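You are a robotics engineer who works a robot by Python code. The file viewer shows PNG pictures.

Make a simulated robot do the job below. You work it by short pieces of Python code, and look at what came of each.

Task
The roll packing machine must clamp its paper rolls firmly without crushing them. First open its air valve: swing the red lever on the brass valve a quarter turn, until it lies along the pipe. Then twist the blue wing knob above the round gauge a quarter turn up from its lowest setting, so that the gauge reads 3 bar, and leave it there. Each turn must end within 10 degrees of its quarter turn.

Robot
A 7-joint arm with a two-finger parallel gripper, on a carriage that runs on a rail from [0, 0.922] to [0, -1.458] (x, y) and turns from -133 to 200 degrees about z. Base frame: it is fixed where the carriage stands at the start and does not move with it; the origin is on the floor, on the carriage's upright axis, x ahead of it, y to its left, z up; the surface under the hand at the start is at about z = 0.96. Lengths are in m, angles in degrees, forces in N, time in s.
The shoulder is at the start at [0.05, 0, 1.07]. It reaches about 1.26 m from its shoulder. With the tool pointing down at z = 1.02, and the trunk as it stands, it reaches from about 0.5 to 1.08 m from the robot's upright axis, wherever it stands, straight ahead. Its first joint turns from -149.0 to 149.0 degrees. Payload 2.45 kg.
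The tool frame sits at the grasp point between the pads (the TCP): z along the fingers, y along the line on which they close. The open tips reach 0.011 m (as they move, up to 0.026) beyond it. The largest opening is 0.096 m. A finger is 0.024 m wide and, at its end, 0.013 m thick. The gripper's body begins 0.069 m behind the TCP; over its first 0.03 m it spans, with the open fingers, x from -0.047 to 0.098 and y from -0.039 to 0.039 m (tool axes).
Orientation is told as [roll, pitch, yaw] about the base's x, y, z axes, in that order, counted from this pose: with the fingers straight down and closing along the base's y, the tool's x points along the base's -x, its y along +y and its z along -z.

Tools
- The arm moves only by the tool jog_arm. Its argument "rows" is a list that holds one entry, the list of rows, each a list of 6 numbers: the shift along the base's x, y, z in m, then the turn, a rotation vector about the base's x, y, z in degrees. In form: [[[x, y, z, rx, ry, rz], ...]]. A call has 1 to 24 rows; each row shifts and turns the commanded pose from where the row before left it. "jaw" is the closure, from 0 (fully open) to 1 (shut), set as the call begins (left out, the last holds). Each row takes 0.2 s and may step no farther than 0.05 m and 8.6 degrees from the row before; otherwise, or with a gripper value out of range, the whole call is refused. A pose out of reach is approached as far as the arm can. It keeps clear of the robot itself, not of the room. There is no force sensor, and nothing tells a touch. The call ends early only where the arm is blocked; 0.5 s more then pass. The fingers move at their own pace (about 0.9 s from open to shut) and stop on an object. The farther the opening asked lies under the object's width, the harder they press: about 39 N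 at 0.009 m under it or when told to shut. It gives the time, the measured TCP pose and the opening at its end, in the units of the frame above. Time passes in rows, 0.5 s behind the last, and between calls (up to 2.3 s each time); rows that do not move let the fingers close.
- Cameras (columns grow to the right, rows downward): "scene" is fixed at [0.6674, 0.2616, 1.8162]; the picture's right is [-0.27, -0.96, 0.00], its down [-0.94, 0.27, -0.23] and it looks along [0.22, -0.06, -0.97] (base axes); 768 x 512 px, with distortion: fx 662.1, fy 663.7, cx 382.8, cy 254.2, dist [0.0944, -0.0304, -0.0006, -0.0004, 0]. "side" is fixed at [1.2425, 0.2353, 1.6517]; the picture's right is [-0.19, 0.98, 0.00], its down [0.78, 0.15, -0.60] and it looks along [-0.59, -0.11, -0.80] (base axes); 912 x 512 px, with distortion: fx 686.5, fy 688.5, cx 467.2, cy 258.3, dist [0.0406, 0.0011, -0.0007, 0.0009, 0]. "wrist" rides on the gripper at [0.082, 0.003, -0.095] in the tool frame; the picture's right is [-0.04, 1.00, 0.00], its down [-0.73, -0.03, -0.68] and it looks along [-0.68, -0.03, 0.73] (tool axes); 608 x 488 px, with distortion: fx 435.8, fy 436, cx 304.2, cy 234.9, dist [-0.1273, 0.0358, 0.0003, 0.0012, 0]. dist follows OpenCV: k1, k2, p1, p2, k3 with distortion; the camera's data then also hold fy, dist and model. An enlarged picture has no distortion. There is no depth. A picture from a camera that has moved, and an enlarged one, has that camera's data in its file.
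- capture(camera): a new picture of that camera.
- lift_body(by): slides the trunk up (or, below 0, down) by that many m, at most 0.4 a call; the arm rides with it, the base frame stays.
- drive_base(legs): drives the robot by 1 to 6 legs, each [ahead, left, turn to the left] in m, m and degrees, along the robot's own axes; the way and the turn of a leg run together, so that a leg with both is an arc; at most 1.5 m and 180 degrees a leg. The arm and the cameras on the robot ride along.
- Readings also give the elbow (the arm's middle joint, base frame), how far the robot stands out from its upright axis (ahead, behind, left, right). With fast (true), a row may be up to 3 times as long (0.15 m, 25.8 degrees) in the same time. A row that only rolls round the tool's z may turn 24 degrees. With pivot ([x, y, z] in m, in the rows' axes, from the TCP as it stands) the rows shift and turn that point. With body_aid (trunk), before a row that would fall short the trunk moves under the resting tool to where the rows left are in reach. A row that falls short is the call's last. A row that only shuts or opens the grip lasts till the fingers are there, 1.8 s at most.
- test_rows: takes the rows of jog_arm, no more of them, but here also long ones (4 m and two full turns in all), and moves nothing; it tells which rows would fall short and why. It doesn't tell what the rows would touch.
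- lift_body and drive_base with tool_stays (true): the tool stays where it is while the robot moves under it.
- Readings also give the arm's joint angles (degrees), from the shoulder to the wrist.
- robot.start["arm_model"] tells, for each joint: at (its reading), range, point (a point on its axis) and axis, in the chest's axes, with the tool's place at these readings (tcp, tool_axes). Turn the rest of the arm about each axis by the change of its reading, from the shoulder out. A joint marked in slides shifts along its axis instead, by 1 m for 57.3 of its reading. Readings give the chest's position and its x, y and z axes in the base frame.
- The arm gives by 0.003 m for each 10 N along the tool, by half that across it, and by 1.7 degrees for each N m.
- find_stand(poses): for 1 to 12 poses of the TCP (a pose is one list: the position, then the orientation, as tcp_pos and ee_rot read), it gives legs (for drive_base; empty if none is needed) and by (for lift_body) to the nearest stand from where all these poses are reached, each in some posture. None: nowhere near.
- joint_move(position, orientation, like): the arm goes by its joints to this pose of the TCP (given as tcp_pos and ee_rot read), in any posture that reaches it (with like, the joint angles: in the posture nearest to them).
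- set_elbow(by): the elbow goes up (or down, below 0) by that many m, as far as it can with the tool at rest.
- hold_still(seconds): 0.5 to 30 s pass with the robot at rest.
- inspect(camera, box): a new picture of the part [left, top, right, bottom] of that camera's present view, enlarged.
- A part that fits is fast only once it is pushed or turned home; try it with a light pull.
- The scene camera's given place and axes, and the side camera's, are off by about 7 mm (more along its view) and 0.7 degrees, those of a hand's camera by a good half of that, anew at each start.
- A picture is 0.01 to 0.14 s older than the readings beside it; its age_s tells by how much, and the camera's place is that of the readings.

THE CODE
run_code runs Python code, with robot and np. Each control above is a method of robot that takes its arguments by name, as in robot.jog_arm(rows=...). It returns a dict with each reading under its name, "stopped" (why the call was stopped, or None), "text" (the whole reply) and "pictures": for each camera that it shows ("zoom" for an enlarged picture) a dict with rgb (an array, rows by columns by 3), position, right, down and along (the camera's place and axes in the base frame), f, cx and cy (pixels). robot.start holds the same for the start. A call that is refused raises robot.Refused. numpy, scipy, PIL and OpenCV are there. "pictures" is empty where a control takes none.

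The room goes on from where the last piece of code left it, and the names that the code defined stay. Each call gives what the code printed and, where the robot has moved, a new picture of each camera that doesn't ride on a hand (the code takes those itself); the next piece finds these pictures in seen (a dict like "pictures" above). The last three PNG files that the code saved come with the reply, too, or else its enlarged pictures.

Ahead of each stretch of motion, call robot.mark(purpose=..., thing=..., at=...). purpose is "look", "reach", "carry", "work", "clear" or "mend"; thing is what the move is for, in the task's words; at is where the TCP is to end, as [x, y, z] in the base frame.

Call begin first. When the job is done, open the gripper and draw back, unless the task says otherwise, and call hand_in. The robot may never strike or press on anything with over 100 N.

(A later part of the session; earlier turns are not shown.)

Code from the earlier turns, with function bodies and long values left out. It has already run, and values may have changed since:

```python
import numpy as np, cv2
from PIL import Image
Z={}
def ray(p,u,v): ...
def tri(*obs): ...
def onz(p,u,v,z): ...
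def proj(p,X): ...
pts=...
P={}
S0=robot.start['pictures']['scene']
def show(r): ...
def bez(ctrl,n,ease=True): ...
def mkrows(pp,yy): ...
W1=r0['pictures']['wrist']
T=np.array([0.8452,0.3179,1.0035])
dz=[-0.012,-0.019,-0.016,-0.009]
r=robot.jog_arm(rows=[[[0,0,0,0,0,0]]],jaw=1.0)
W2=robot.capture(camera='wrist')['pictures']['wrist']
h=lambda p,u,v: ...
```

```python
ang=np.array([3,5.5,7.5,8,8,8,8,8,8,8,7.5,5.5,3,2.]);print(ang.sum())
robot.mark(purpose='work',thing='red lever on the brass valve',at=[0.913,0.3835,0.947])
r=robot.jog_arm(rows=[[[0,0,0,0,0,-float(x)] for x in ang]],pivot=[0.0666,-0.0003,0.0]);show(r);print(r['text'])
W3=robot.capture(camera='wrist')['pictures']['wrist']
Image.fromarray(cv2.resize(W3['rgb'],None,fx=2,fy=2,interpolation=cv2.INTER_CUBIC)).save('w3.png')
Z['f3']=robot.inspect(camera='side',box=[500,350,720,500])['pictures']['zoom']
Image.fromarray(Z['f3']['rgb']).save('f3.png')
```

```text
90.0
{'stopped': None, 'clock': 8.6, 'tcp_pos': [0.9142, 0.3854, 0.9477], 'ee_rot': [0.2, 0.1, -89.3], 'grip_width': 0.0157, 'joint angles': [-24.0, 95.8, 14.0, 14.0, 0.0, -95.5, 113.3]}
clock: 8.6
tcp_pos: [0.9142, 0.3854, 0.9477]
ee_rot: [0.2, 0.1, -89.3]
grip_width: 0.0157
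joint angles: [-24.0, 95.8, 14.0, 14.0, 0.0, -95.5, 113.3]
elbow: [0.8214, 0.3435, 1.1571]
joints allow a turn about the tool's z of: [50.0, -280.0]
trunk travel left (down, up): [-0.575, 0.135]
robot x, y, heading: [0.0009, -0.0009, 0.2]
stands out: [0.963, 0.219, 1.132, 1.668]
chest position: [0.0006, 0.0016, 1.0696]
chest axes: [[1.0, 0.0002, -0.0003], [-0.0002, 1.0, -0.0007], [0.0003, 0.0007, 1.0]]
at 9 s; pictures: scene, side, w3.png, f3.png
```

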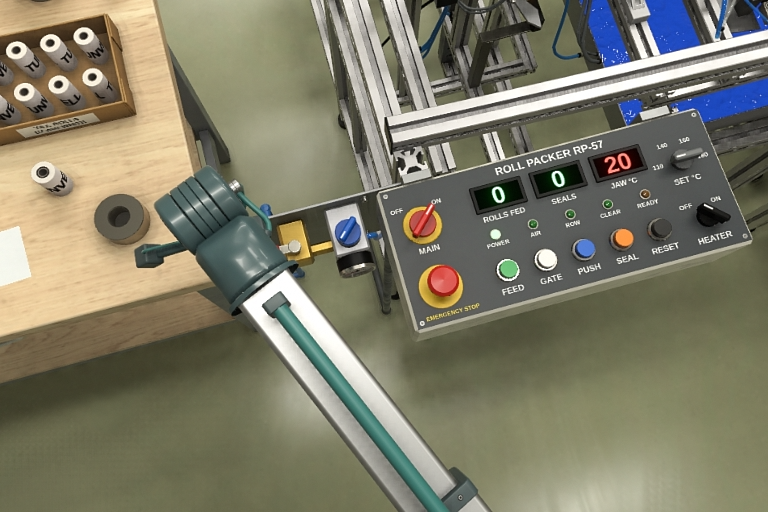

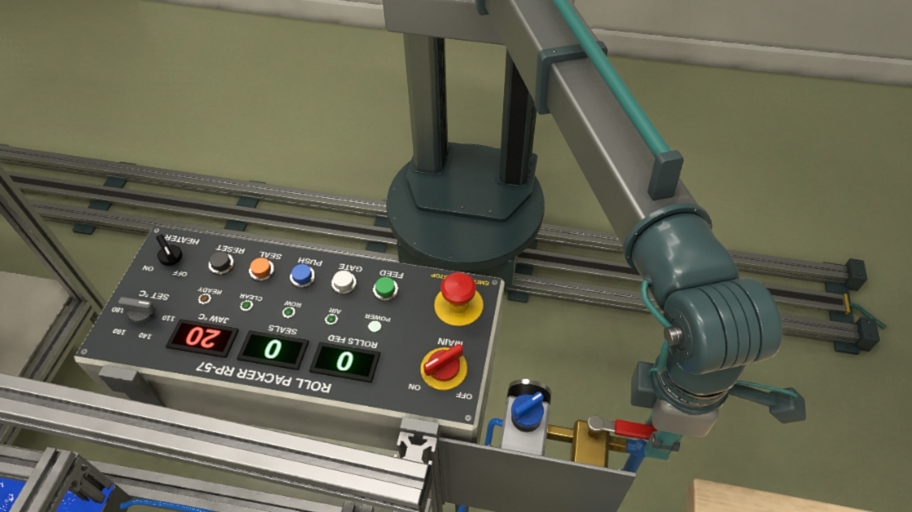

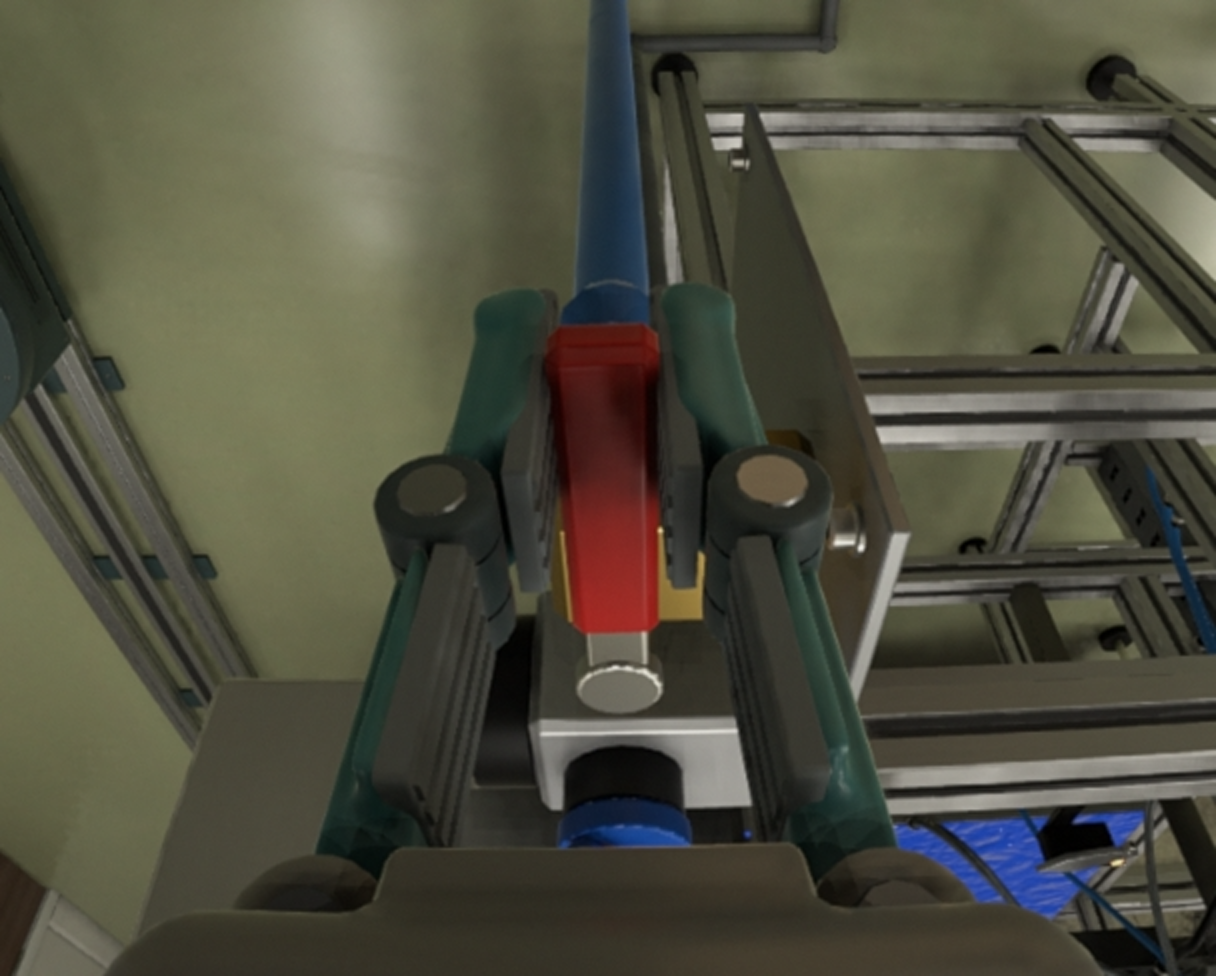

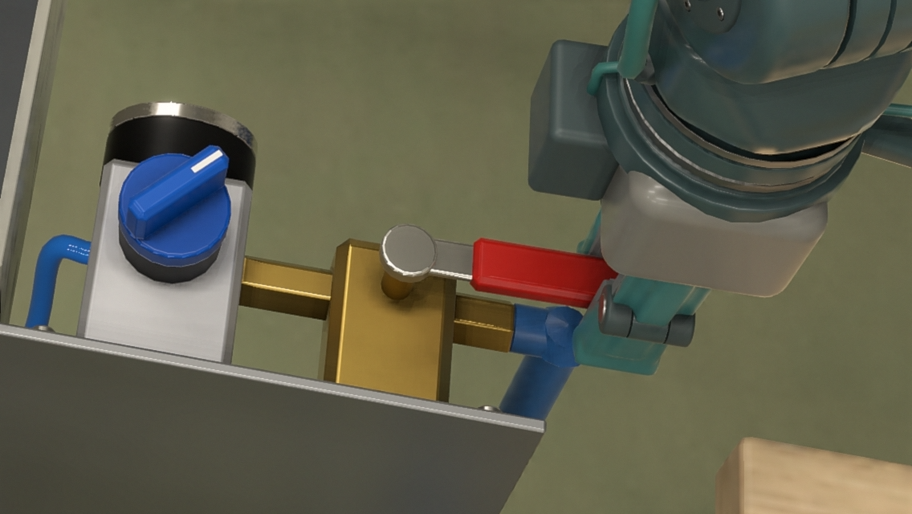

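```python
off=np.array([0.9146,0.3171,0.9450])-P['hub'];print('off',off)
disc,e=tri((Z['sk'],370.5,191),(Z['dk'],442,220));print('disc',disc,e,disc+off)
a1,e=tri((Z['sk'],326,233),(Z['dk'],523,126));print(a1,e)
a2,e=tri((Z['sk'],401,103),(Z['dk'],373,222));print(a2,e)
print('mid',(a1+a2)/2+off,'dir',np.degrees(np.arctan2(*(a1-a2)[1::-1])),'len',np.linalg.norm(a1-a2))
for p,(u1,v1,u2,v2) in ((Z['sk'],(326,233,401,103)),(Z['dk'],(523,126,373,222))):
    d=onz(p,u1,v1,0.9637)-onz(p,u2,v2,0.9637);print(np.degrees(np.arctan2(d[1],d[0])))
# wing base corner
print('wing foot',tri((Z['wk'],318,203),(Z['sk'],350,252)))
print('disc wrist',onz(Z['wk'],283,254,disc[2]+off[2]))
print('wing top wrist',onz(Z['wk'],306,336,0.966),onz(Z['wk'],180,425,0.966))
# lever
d=onz(Z['f3'],590,280,0.9435)-onz(Z['f3'],408,251,0.9435);print('lever',np.degrees(np.arctan2(d[1],d[0])))
Z['air']=robot.inspect(camera='scene',box=[470,190,680,260])['pictures']['zoom']
Image.fromarray(Z['air']['rgb']).save('air.png')
```

```text
off [0.0027 0.0013 0.0022]
disc [0.9112 0.2407 0.9436] [0.0009, 0.0009] [0.9139 0.242  0.9458]
[0.8991 0.253  0.9635] [0.001, 0.001]
[0.9234 0.2288 0.9635] [0.0015, 0.0015]
mid [0.9139 0.2422 0.9657] dir 135.08226112295043 len 0.034266976615106456
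135.56528370088046
134.58041276920582
wing foot (array([0.8977, 0.2511, 0.9507]), [0.0014, 0.0014])
disc wrist [0.9176 0.2402 0.9458]
wing top wrist [0.9029 0.2539 0.966 ] [0.9245 0.2309 0.966 ]
lever 91.06104179094699
at 9 s; pictures: air.png
```

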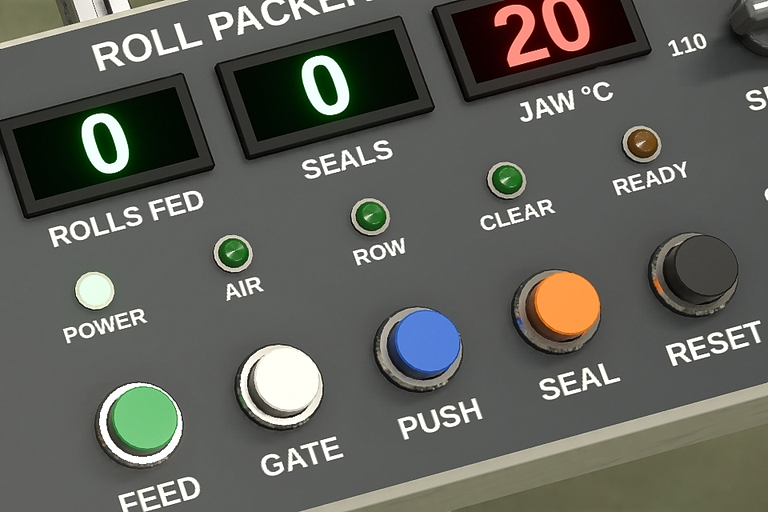

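```python
robot.mark(purpose='clear',thing='red lever on the brass valve',at=[0.914,0.384,0.948])
r=robot.jog_arm(rows=[[[0,0,0,0,0,0]]],jaw=0.62);show(r)
assert r['grip_width']>0.028
p0=np.array(r['tcp_pos']);y0=r['ee_rot'][2]
goal=np.array([0.914,0.242,0.9755])
pp,u=bez([p0,p0+[0,0,0.09],p0+[0,0,0.095],[0.914,0.242,1.04],[0.914,0.242,1.05],goal],14)
s=np.clip((u-0.15)/(0.8-0.15),0,1);yy=y0+(-45-y0)*(0.5*s+0.5*(0.5-0.5*np.cos(np.pi*s)))
print(np.c_[pp,yy])
rows=mkrows(pp,yy)
assert max(abs(x[5]) for x in rows)<8.6
robot.mark(purpose='reach',thing='blue wing knob above the gauge',at=[float(x) for x in goal])
r=robot.jog_arm(rows=[rows]);show(r)
W4=robot.capture(camera='wrist')['pictures']['wrist']
Image.fromarray(cv2.resize(W4['rgb'],None,fx=2,fy=2,interpolation=cv2.INTER_CUBIC)).save('w4.png')
Z['f4']=robot.inspect(camera='side',box=[470,340,690,490])['pictures']['zoom']
Image.fromarray(Z['f4']['rgb']).save('f4.png')
```

```text
{'stopped': None, 'clock': 9.6, 'tcp_pos': [0.9148, 0.3804, 0.9492], 'ee_rot': [0.1, 0.1, -89.9], 'grip_width': 0.0364, 'joint angles': [-23.8, 95.8, 14.0, 14.0, 0.0, -95.6, 113.7]}
[[  0.9148   0.3804   0.9492 -89.9   ]
 [  0.9148   0.3804   0.9596 -89.9   ]
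 [  0.9148   0.3801   0.9729 -89.9   ]
 [  0.9148   0.3789   0.989  -89.4785]
 [  0.9148   0.3743   1.007  -85.9182]
 [  0.9147   0.3619   1.023  -80.4404]
 [  0.9146   0.3424   1.0327 -73.2795]
 [  0.9145   0.3203   1.0371 -65.2335]
 [  0.9143   0.2978   1.0382 -57.447 ]
 [  0.9142   0.2761   1.0362 -50.9867]
 [  0.9141   0.2569   1.0293 -46.4563]
 [  0.914    0.2456   1.015  -45.    ]
 [  0.914    0.2425   0.9992 -45.    ]
 [  0.914    0.242    0.9859 -45.    ]
 [  0.914    0.242    0.9755 -45.    ]]
{'stopped': None, 'clock': 12.8, 'tcp_pos': [0.9132, 0.2421, 0.9752], 'ee_rot': [0.2, 0.1, -45.2], 'grip_width': 0.0364, 'joint angles': [-15.6, 97.7, 12.7, 12.7, 0.1, -97.7, 60.9]}
at 13 s; pictures: scene, side, w4.png, f4.png
```

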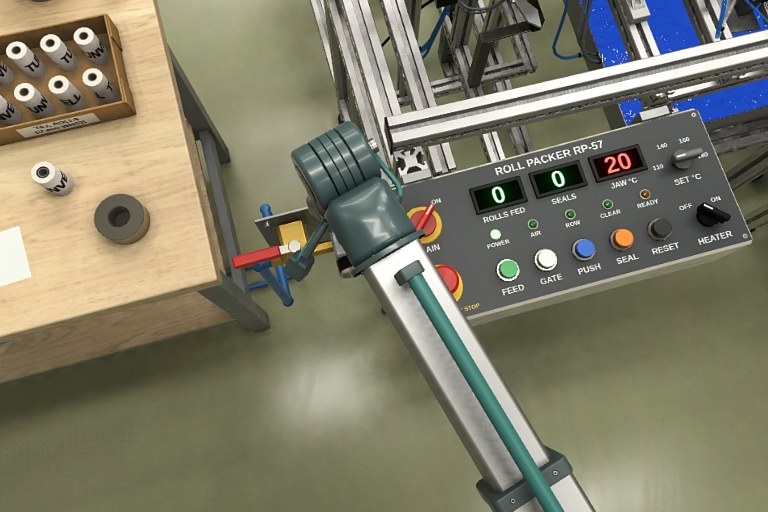

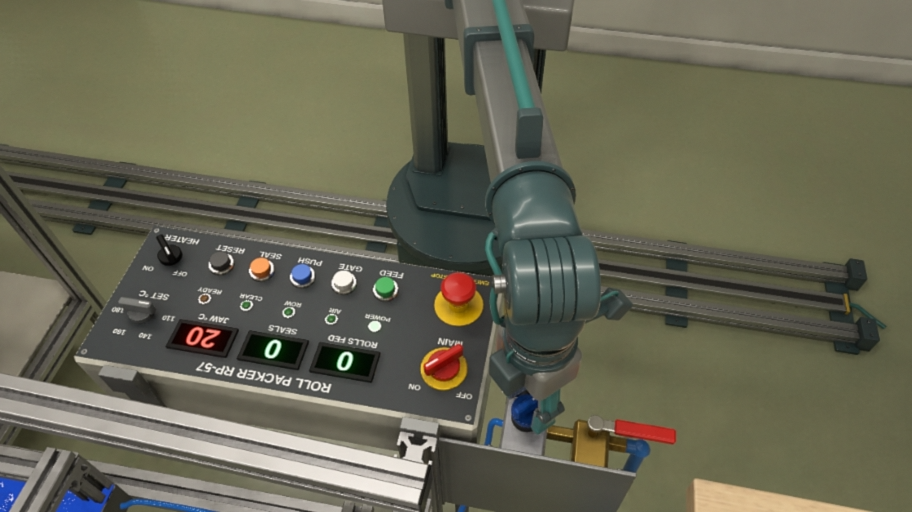

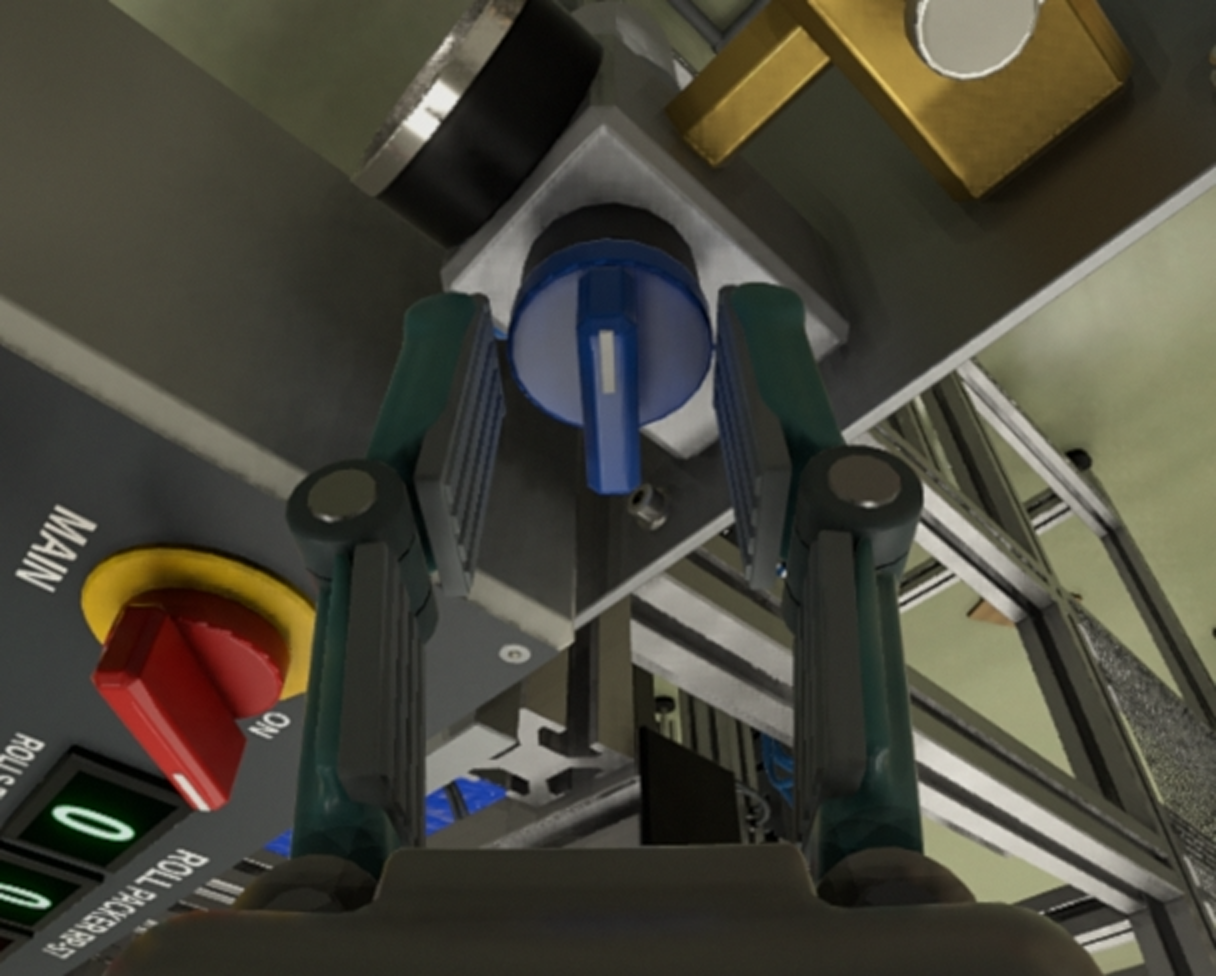

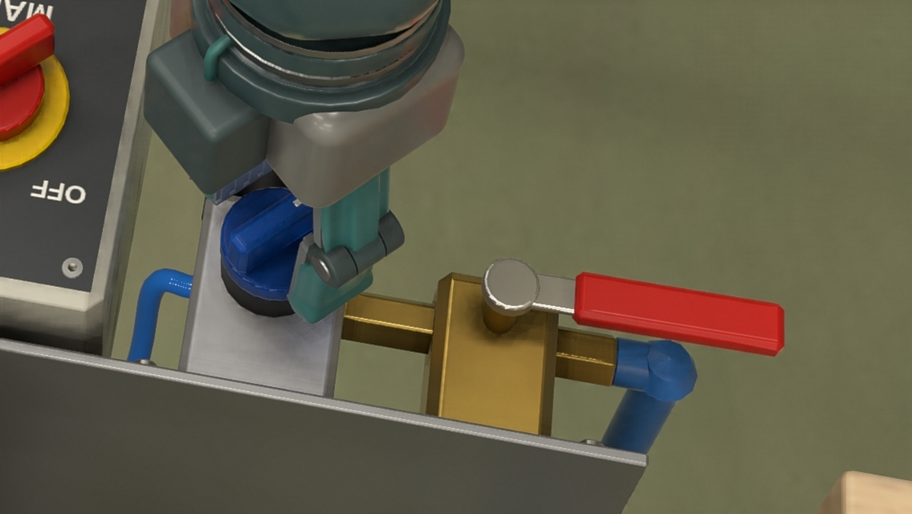

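```python
e1=onz(*h(W4,607,322),0.966);e2=onz(*h(W4,613,489),0.966);print(e1,e2,(e1+e2)/2)
robot.mark(purpose='work',thing='blue wing knob above the gauge',at=[0.9135,0.242,0.975])
r=robot.jog_arm(rows=[[[0,0,0,0,0,0]]],jaw=1.0);show(r)
g0=r['grip_width'];yaw0=r['ee_rot'][2]
assert 0.005<g0<0.014
r=robot.jog_arm(rows=[[[0,0,0,0,0,-4.],[0,0,0,0,0,-6.]]]);show(r)
if r['stopped'] is None and abs(r['grip_width']-g0)<0.001 and abs(r['ee_rot'][2]-yaw0+10)<1.2:
    ang=[6,8.5,8.5,8.5,8.5,8.5,8.5,8.5,7,5,2.5];print(sum(ang))
    r=robot.jog_arm(rows=[[[0,0,0,0,0,-float(x)] for x in ang]]);show(r)
W5=robot.capture(camera='wrist')['pictures']['wrist']
Image.fromarray(cv2.resize(W5['rgb'],None,fx=2,fy=2,interpolation=cv2.INTER_CUBIC)).save('w5.png')
Z['f5']=robot.inspect(camera='side',box=[470,340,690,490])['pictures']['zoom']
Image.fromarray(Z['f5']['rgb']).save('f5.png')
```

```text
[0.9037 0.2523 0.966 ] [0.9265 0.2288 0.966 ] [0.9151 0.2406 0.966 ]
{'stopped': None, 'clock': 13.8, 'tcp_pos': [0.9143, 0.2417, 0.9757], 'ee_rot': [0.3, 0.1, -45.2], 'grip_width': 0.009, 'joint angles': [-15.6, 97.7, 12.8, 12.8, 0.2, -97.6, 60.9]}
{'stopped': None, 'clock': 14.7, 'tcp_pos': [0.9144, 0.2418, 0.9757], 'ee_rot': [0.2, 0.1, -55.2], 'grip_width': 0.009, 'joint angles': [-15.7, 97.7, 12.8, 12.8, 0.1, -97.6, 70.8]}
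80.0
{'stopped': None, 'clock': 17.6, 'tcp_pos': [0.9158, 0.2422, 0.9755], 'ee_rot': [0.3, 0.1, -135.1], 'grip_width': 0.009, 'joint angles': [-15.7, 97.7, 12.8, 12.8, -0.2, -97.5, 150.8]}
at 19 s; pictures: scene, side, w5.png, f5.png
```

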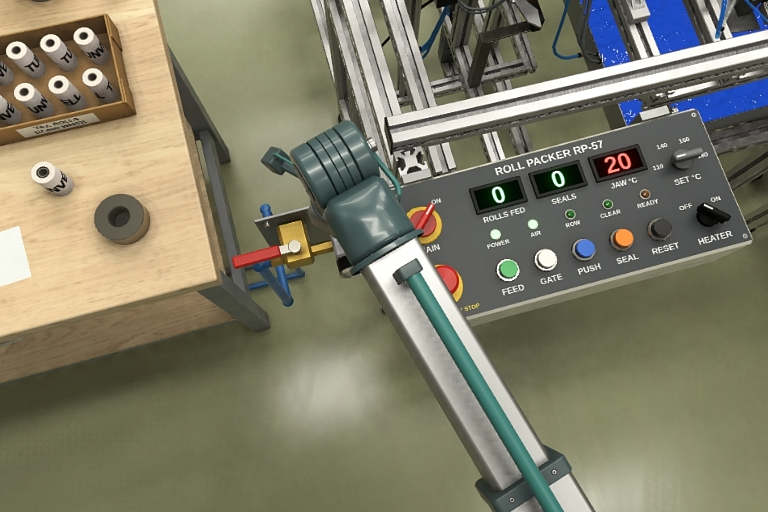

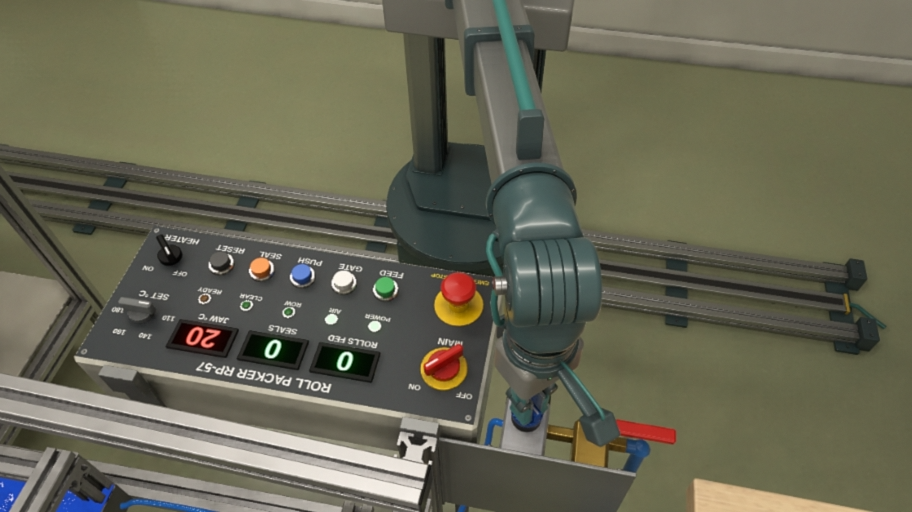

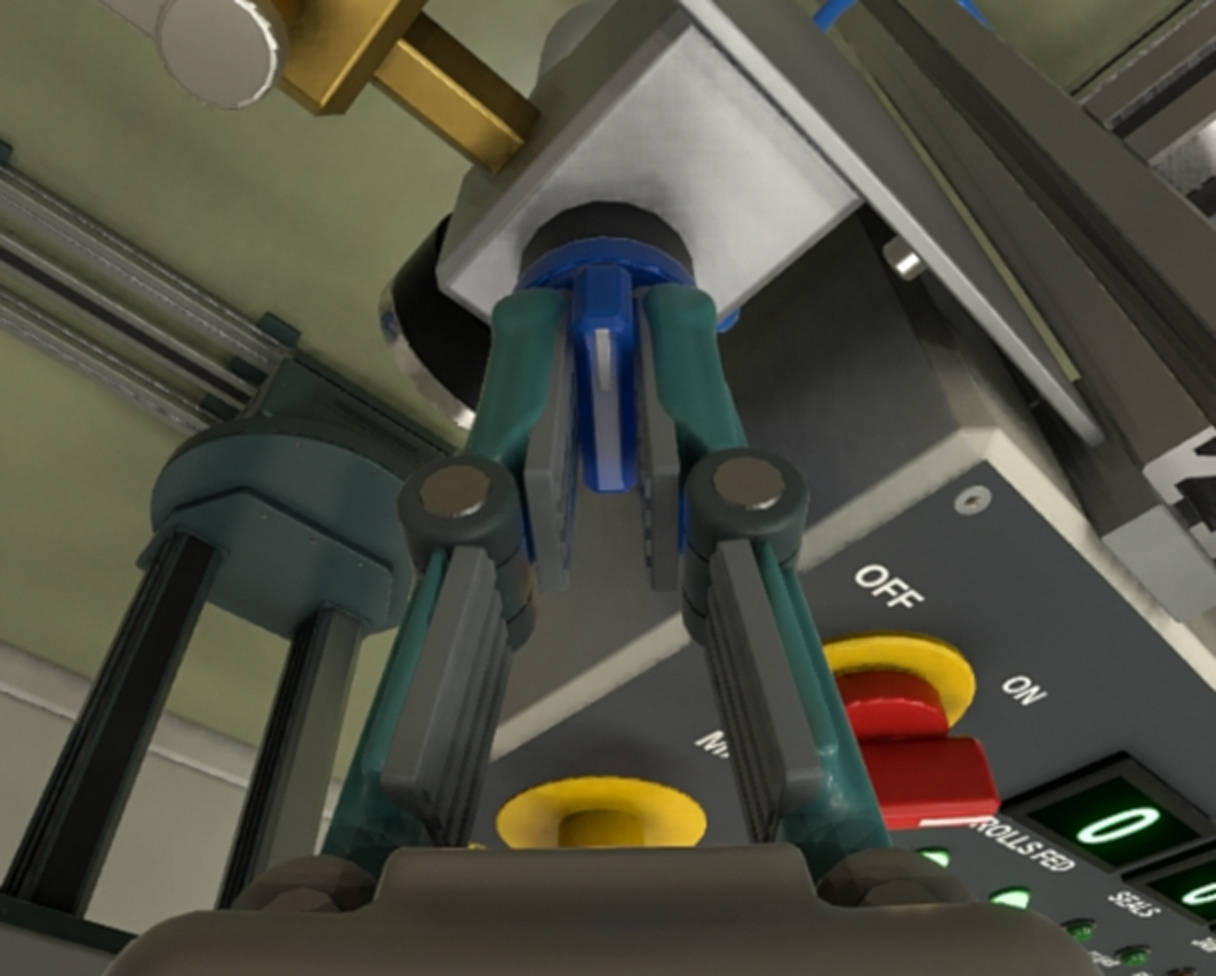

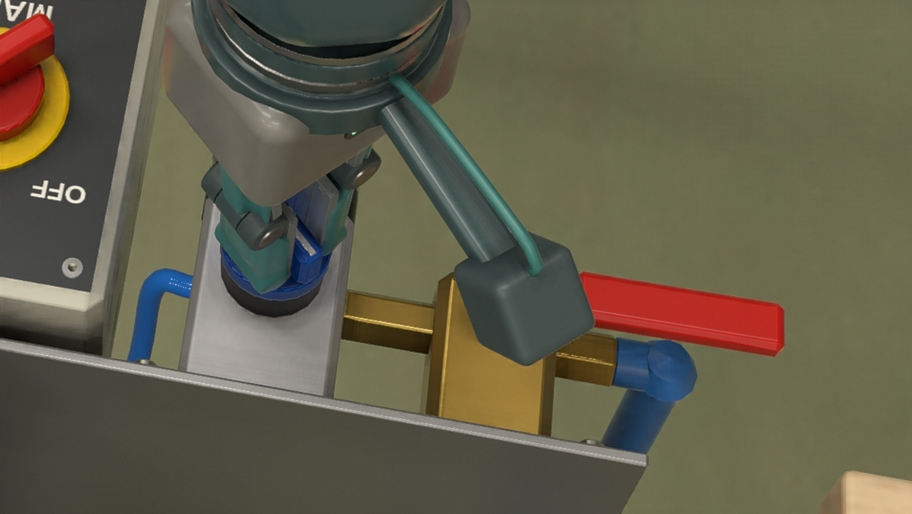

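```python
robot.mark(purpose='clear',thing='blue wing knob above the gauge',at=[0.86,0.12,1.125])
r=robot.jog_arm(rows=[[[0,0,0,0,0,0],[0,0,0,0,0,0],[0,0,0.012,0,0,0],[0,0,0.02,0,0,0],[0,0,0.02,0,0,0]]],jaw=0.55);show(r)
p0=np.array(r['tcp_pos'])
pp,u=bez([p0,p0+[0,0,0.07],[0.86,0.12,1.125]],7)
r=robot.jog_arm(rows=[mkrows(pp,np.zeros(len(pp)))],jaw=0.0);show(r)
Z['e1']=robot.inspect(camera='scene',box=[300,200,400,285])['pictures']['zoom']
Z['e2']=robot.inspect(camera='side',box=[490,360,690,480])['pictures']['zoom']
Z['e3']=robot.inspect(camera='scene',box=[220,200,400,300])['pictures']['zoom']
for k in('e1','e2','e3'):Image.fromarray(Z[k]['rgb']).save(k+'.png')
```

```text
{'stopped': None, 'clock': 20.9, 'tcp_pos': [0.9129, 0.2424, 1.0296], 'ee_rot': [0.2, 0.1, -135.2], 'grip_width': 0.0429, 'joint angles': [-15.7, 101.1, 13.0, 13.0, -0.2, -100.9, 150.9]}
{'stopped': None, 'clock': 22.8, 'tcp_pos': [0.8605, 0.1207, 1.1237], 'ee_rot': [-0.2, 0.0, -135.2], 'grip_width': 0.096, 'joint angles': [-8.4, 108.2, 11.6, 11.6, 0.2, -108.4, 143.6]}
at 23 s; pictures: scene, side, e1.png, e2.png, e3.png
```

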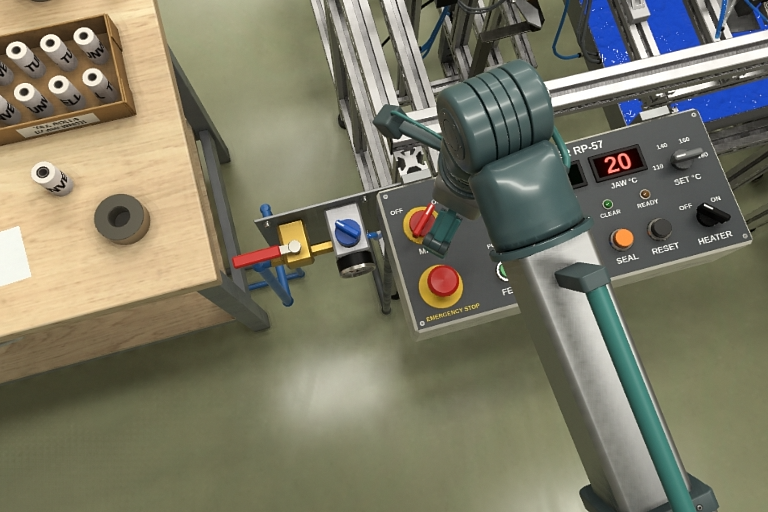

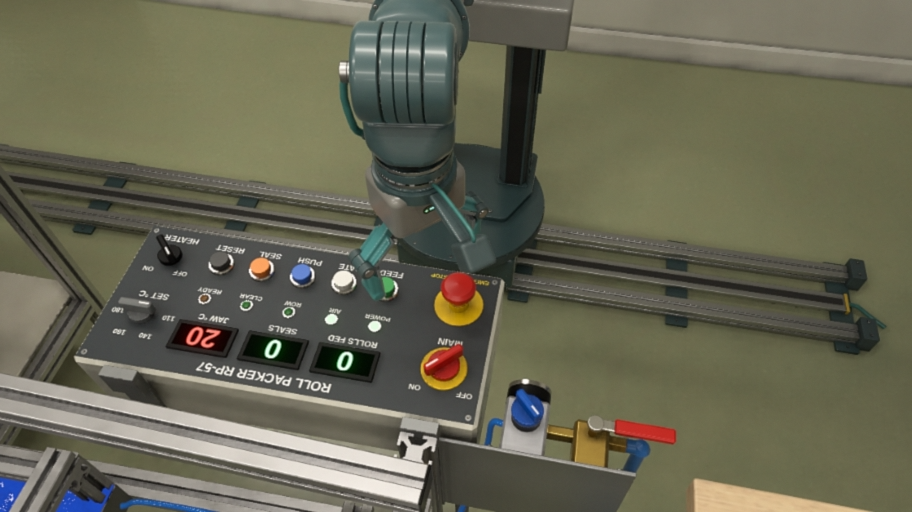

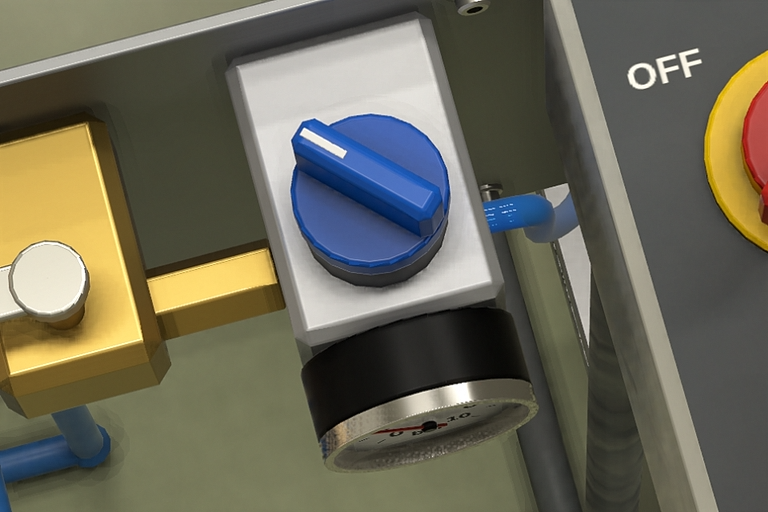

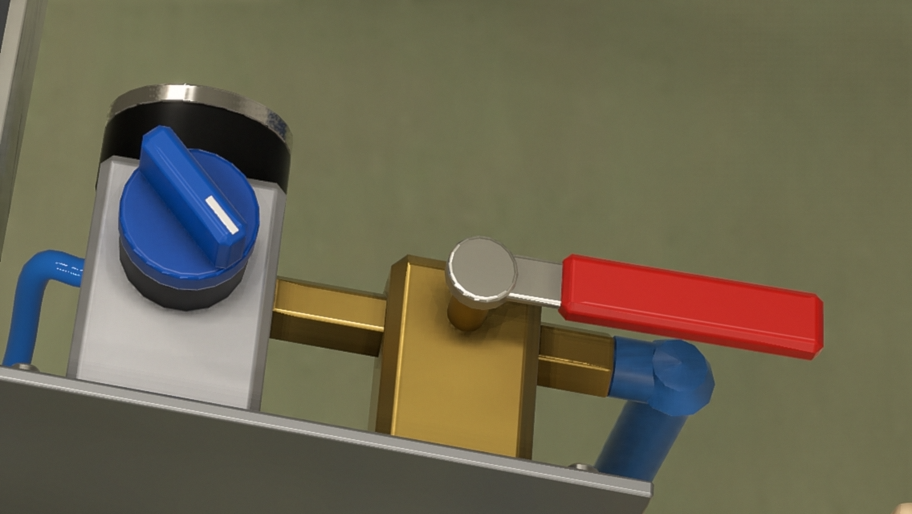

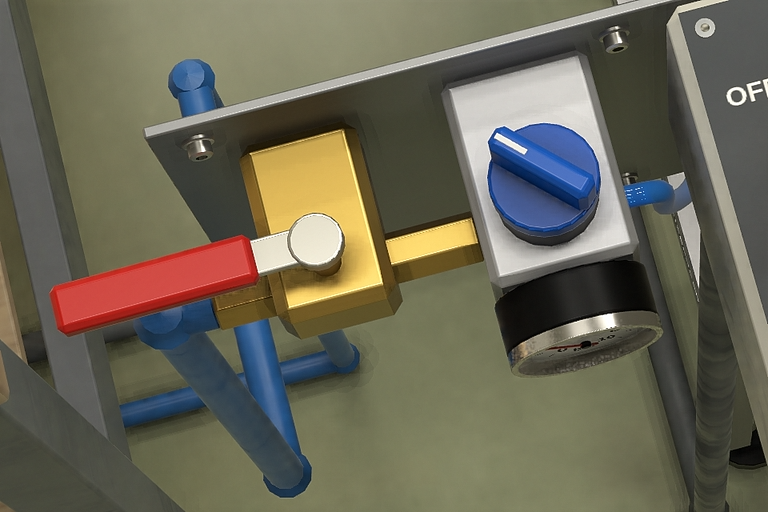

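```python
def dirz(p,a_,b_,z):
    d=onz(p,*a_,z)-onz(p,*b_,z);return np.degrees(np.arctan2(d[1],d[0]))
print('knob',dirz(Z['e1'],(301,131),(434,204),0.9637),dirz(Z['e2'],(235,232),(158,132),0.9637),'start 135')
print('lever',dirz(Z['e3'],(58,309),(316,239),0.943),dirz(Z['e2'],(818,322),(482,269),0.943),'start',dirz(Z['sl'],(460,470),(380,151),0.943))
G=robot.inspect(camera='scene',box=[335,255,378,283])['pictures']['zoom']
Image.fromarray(G['rgb']).save('gg.png')
c,e=tri((Z['e1'],430,426),(Z['g1'],302,207));print('needle hub',c,e)
def onx(p,u,v,x):
    o,d=ray(p,u,v);return o+d*(x-o[0])/d[0]
def needle(p,tip,hub):
    d=onx(p,*tip,c[0])-onx(p,*hub,c[0]);return np.degrees(np.arctan2(d[2],-d[1]))%360
for nm,img in (('start',Z['sk']),('end',Z['e1'])):
    im=img['rgb'].astype(int);m=(im[...,0]-im[...,1]>35)&(im[...,0]-im[...,2]>35)
    mm=np.zeros_like(m);mm[415:460,375:450]=True;v,u=np.nonzero(m&mm)
    X=np.c_[u,v].astype(float);mu=X.mean(0);d=np.linalg.svd(X-mu)[2][0];d*=-np.sign(d[0])
    an=needle(img,mu+20*d,mu-20*d);print(nm,len(u),an,'bar',(225-an)/27)
```

```text
knob 44.57475236988098 44.16338491925685 start 135
lever 89.8339311231943 91.15590260662971 start 179.40487461880744
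needle hub [0.8647 0.2436 0.9057] [0.0018, 0.0018]
start 67 224.55591247435578 bar 0.016447686134971155
end 79 143.1734165829842 bar 3.0306142006302146
at 23 s; pictures: gg.png
```

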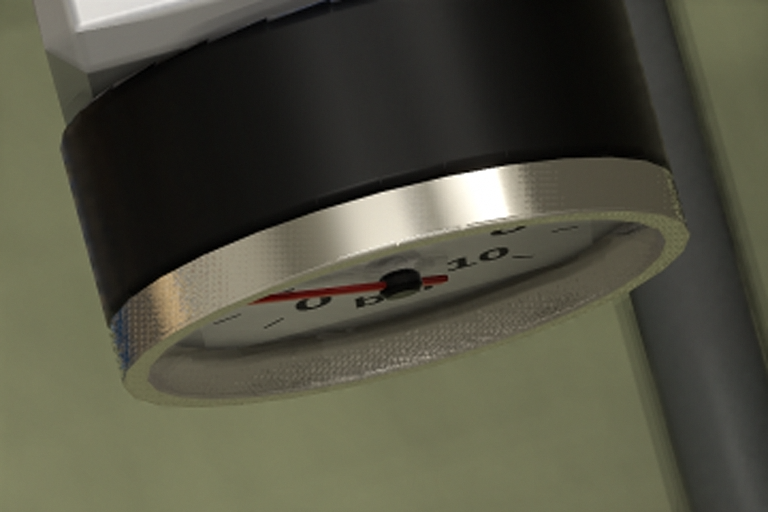

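Request:
hand_in()

```text
Handed in.
```

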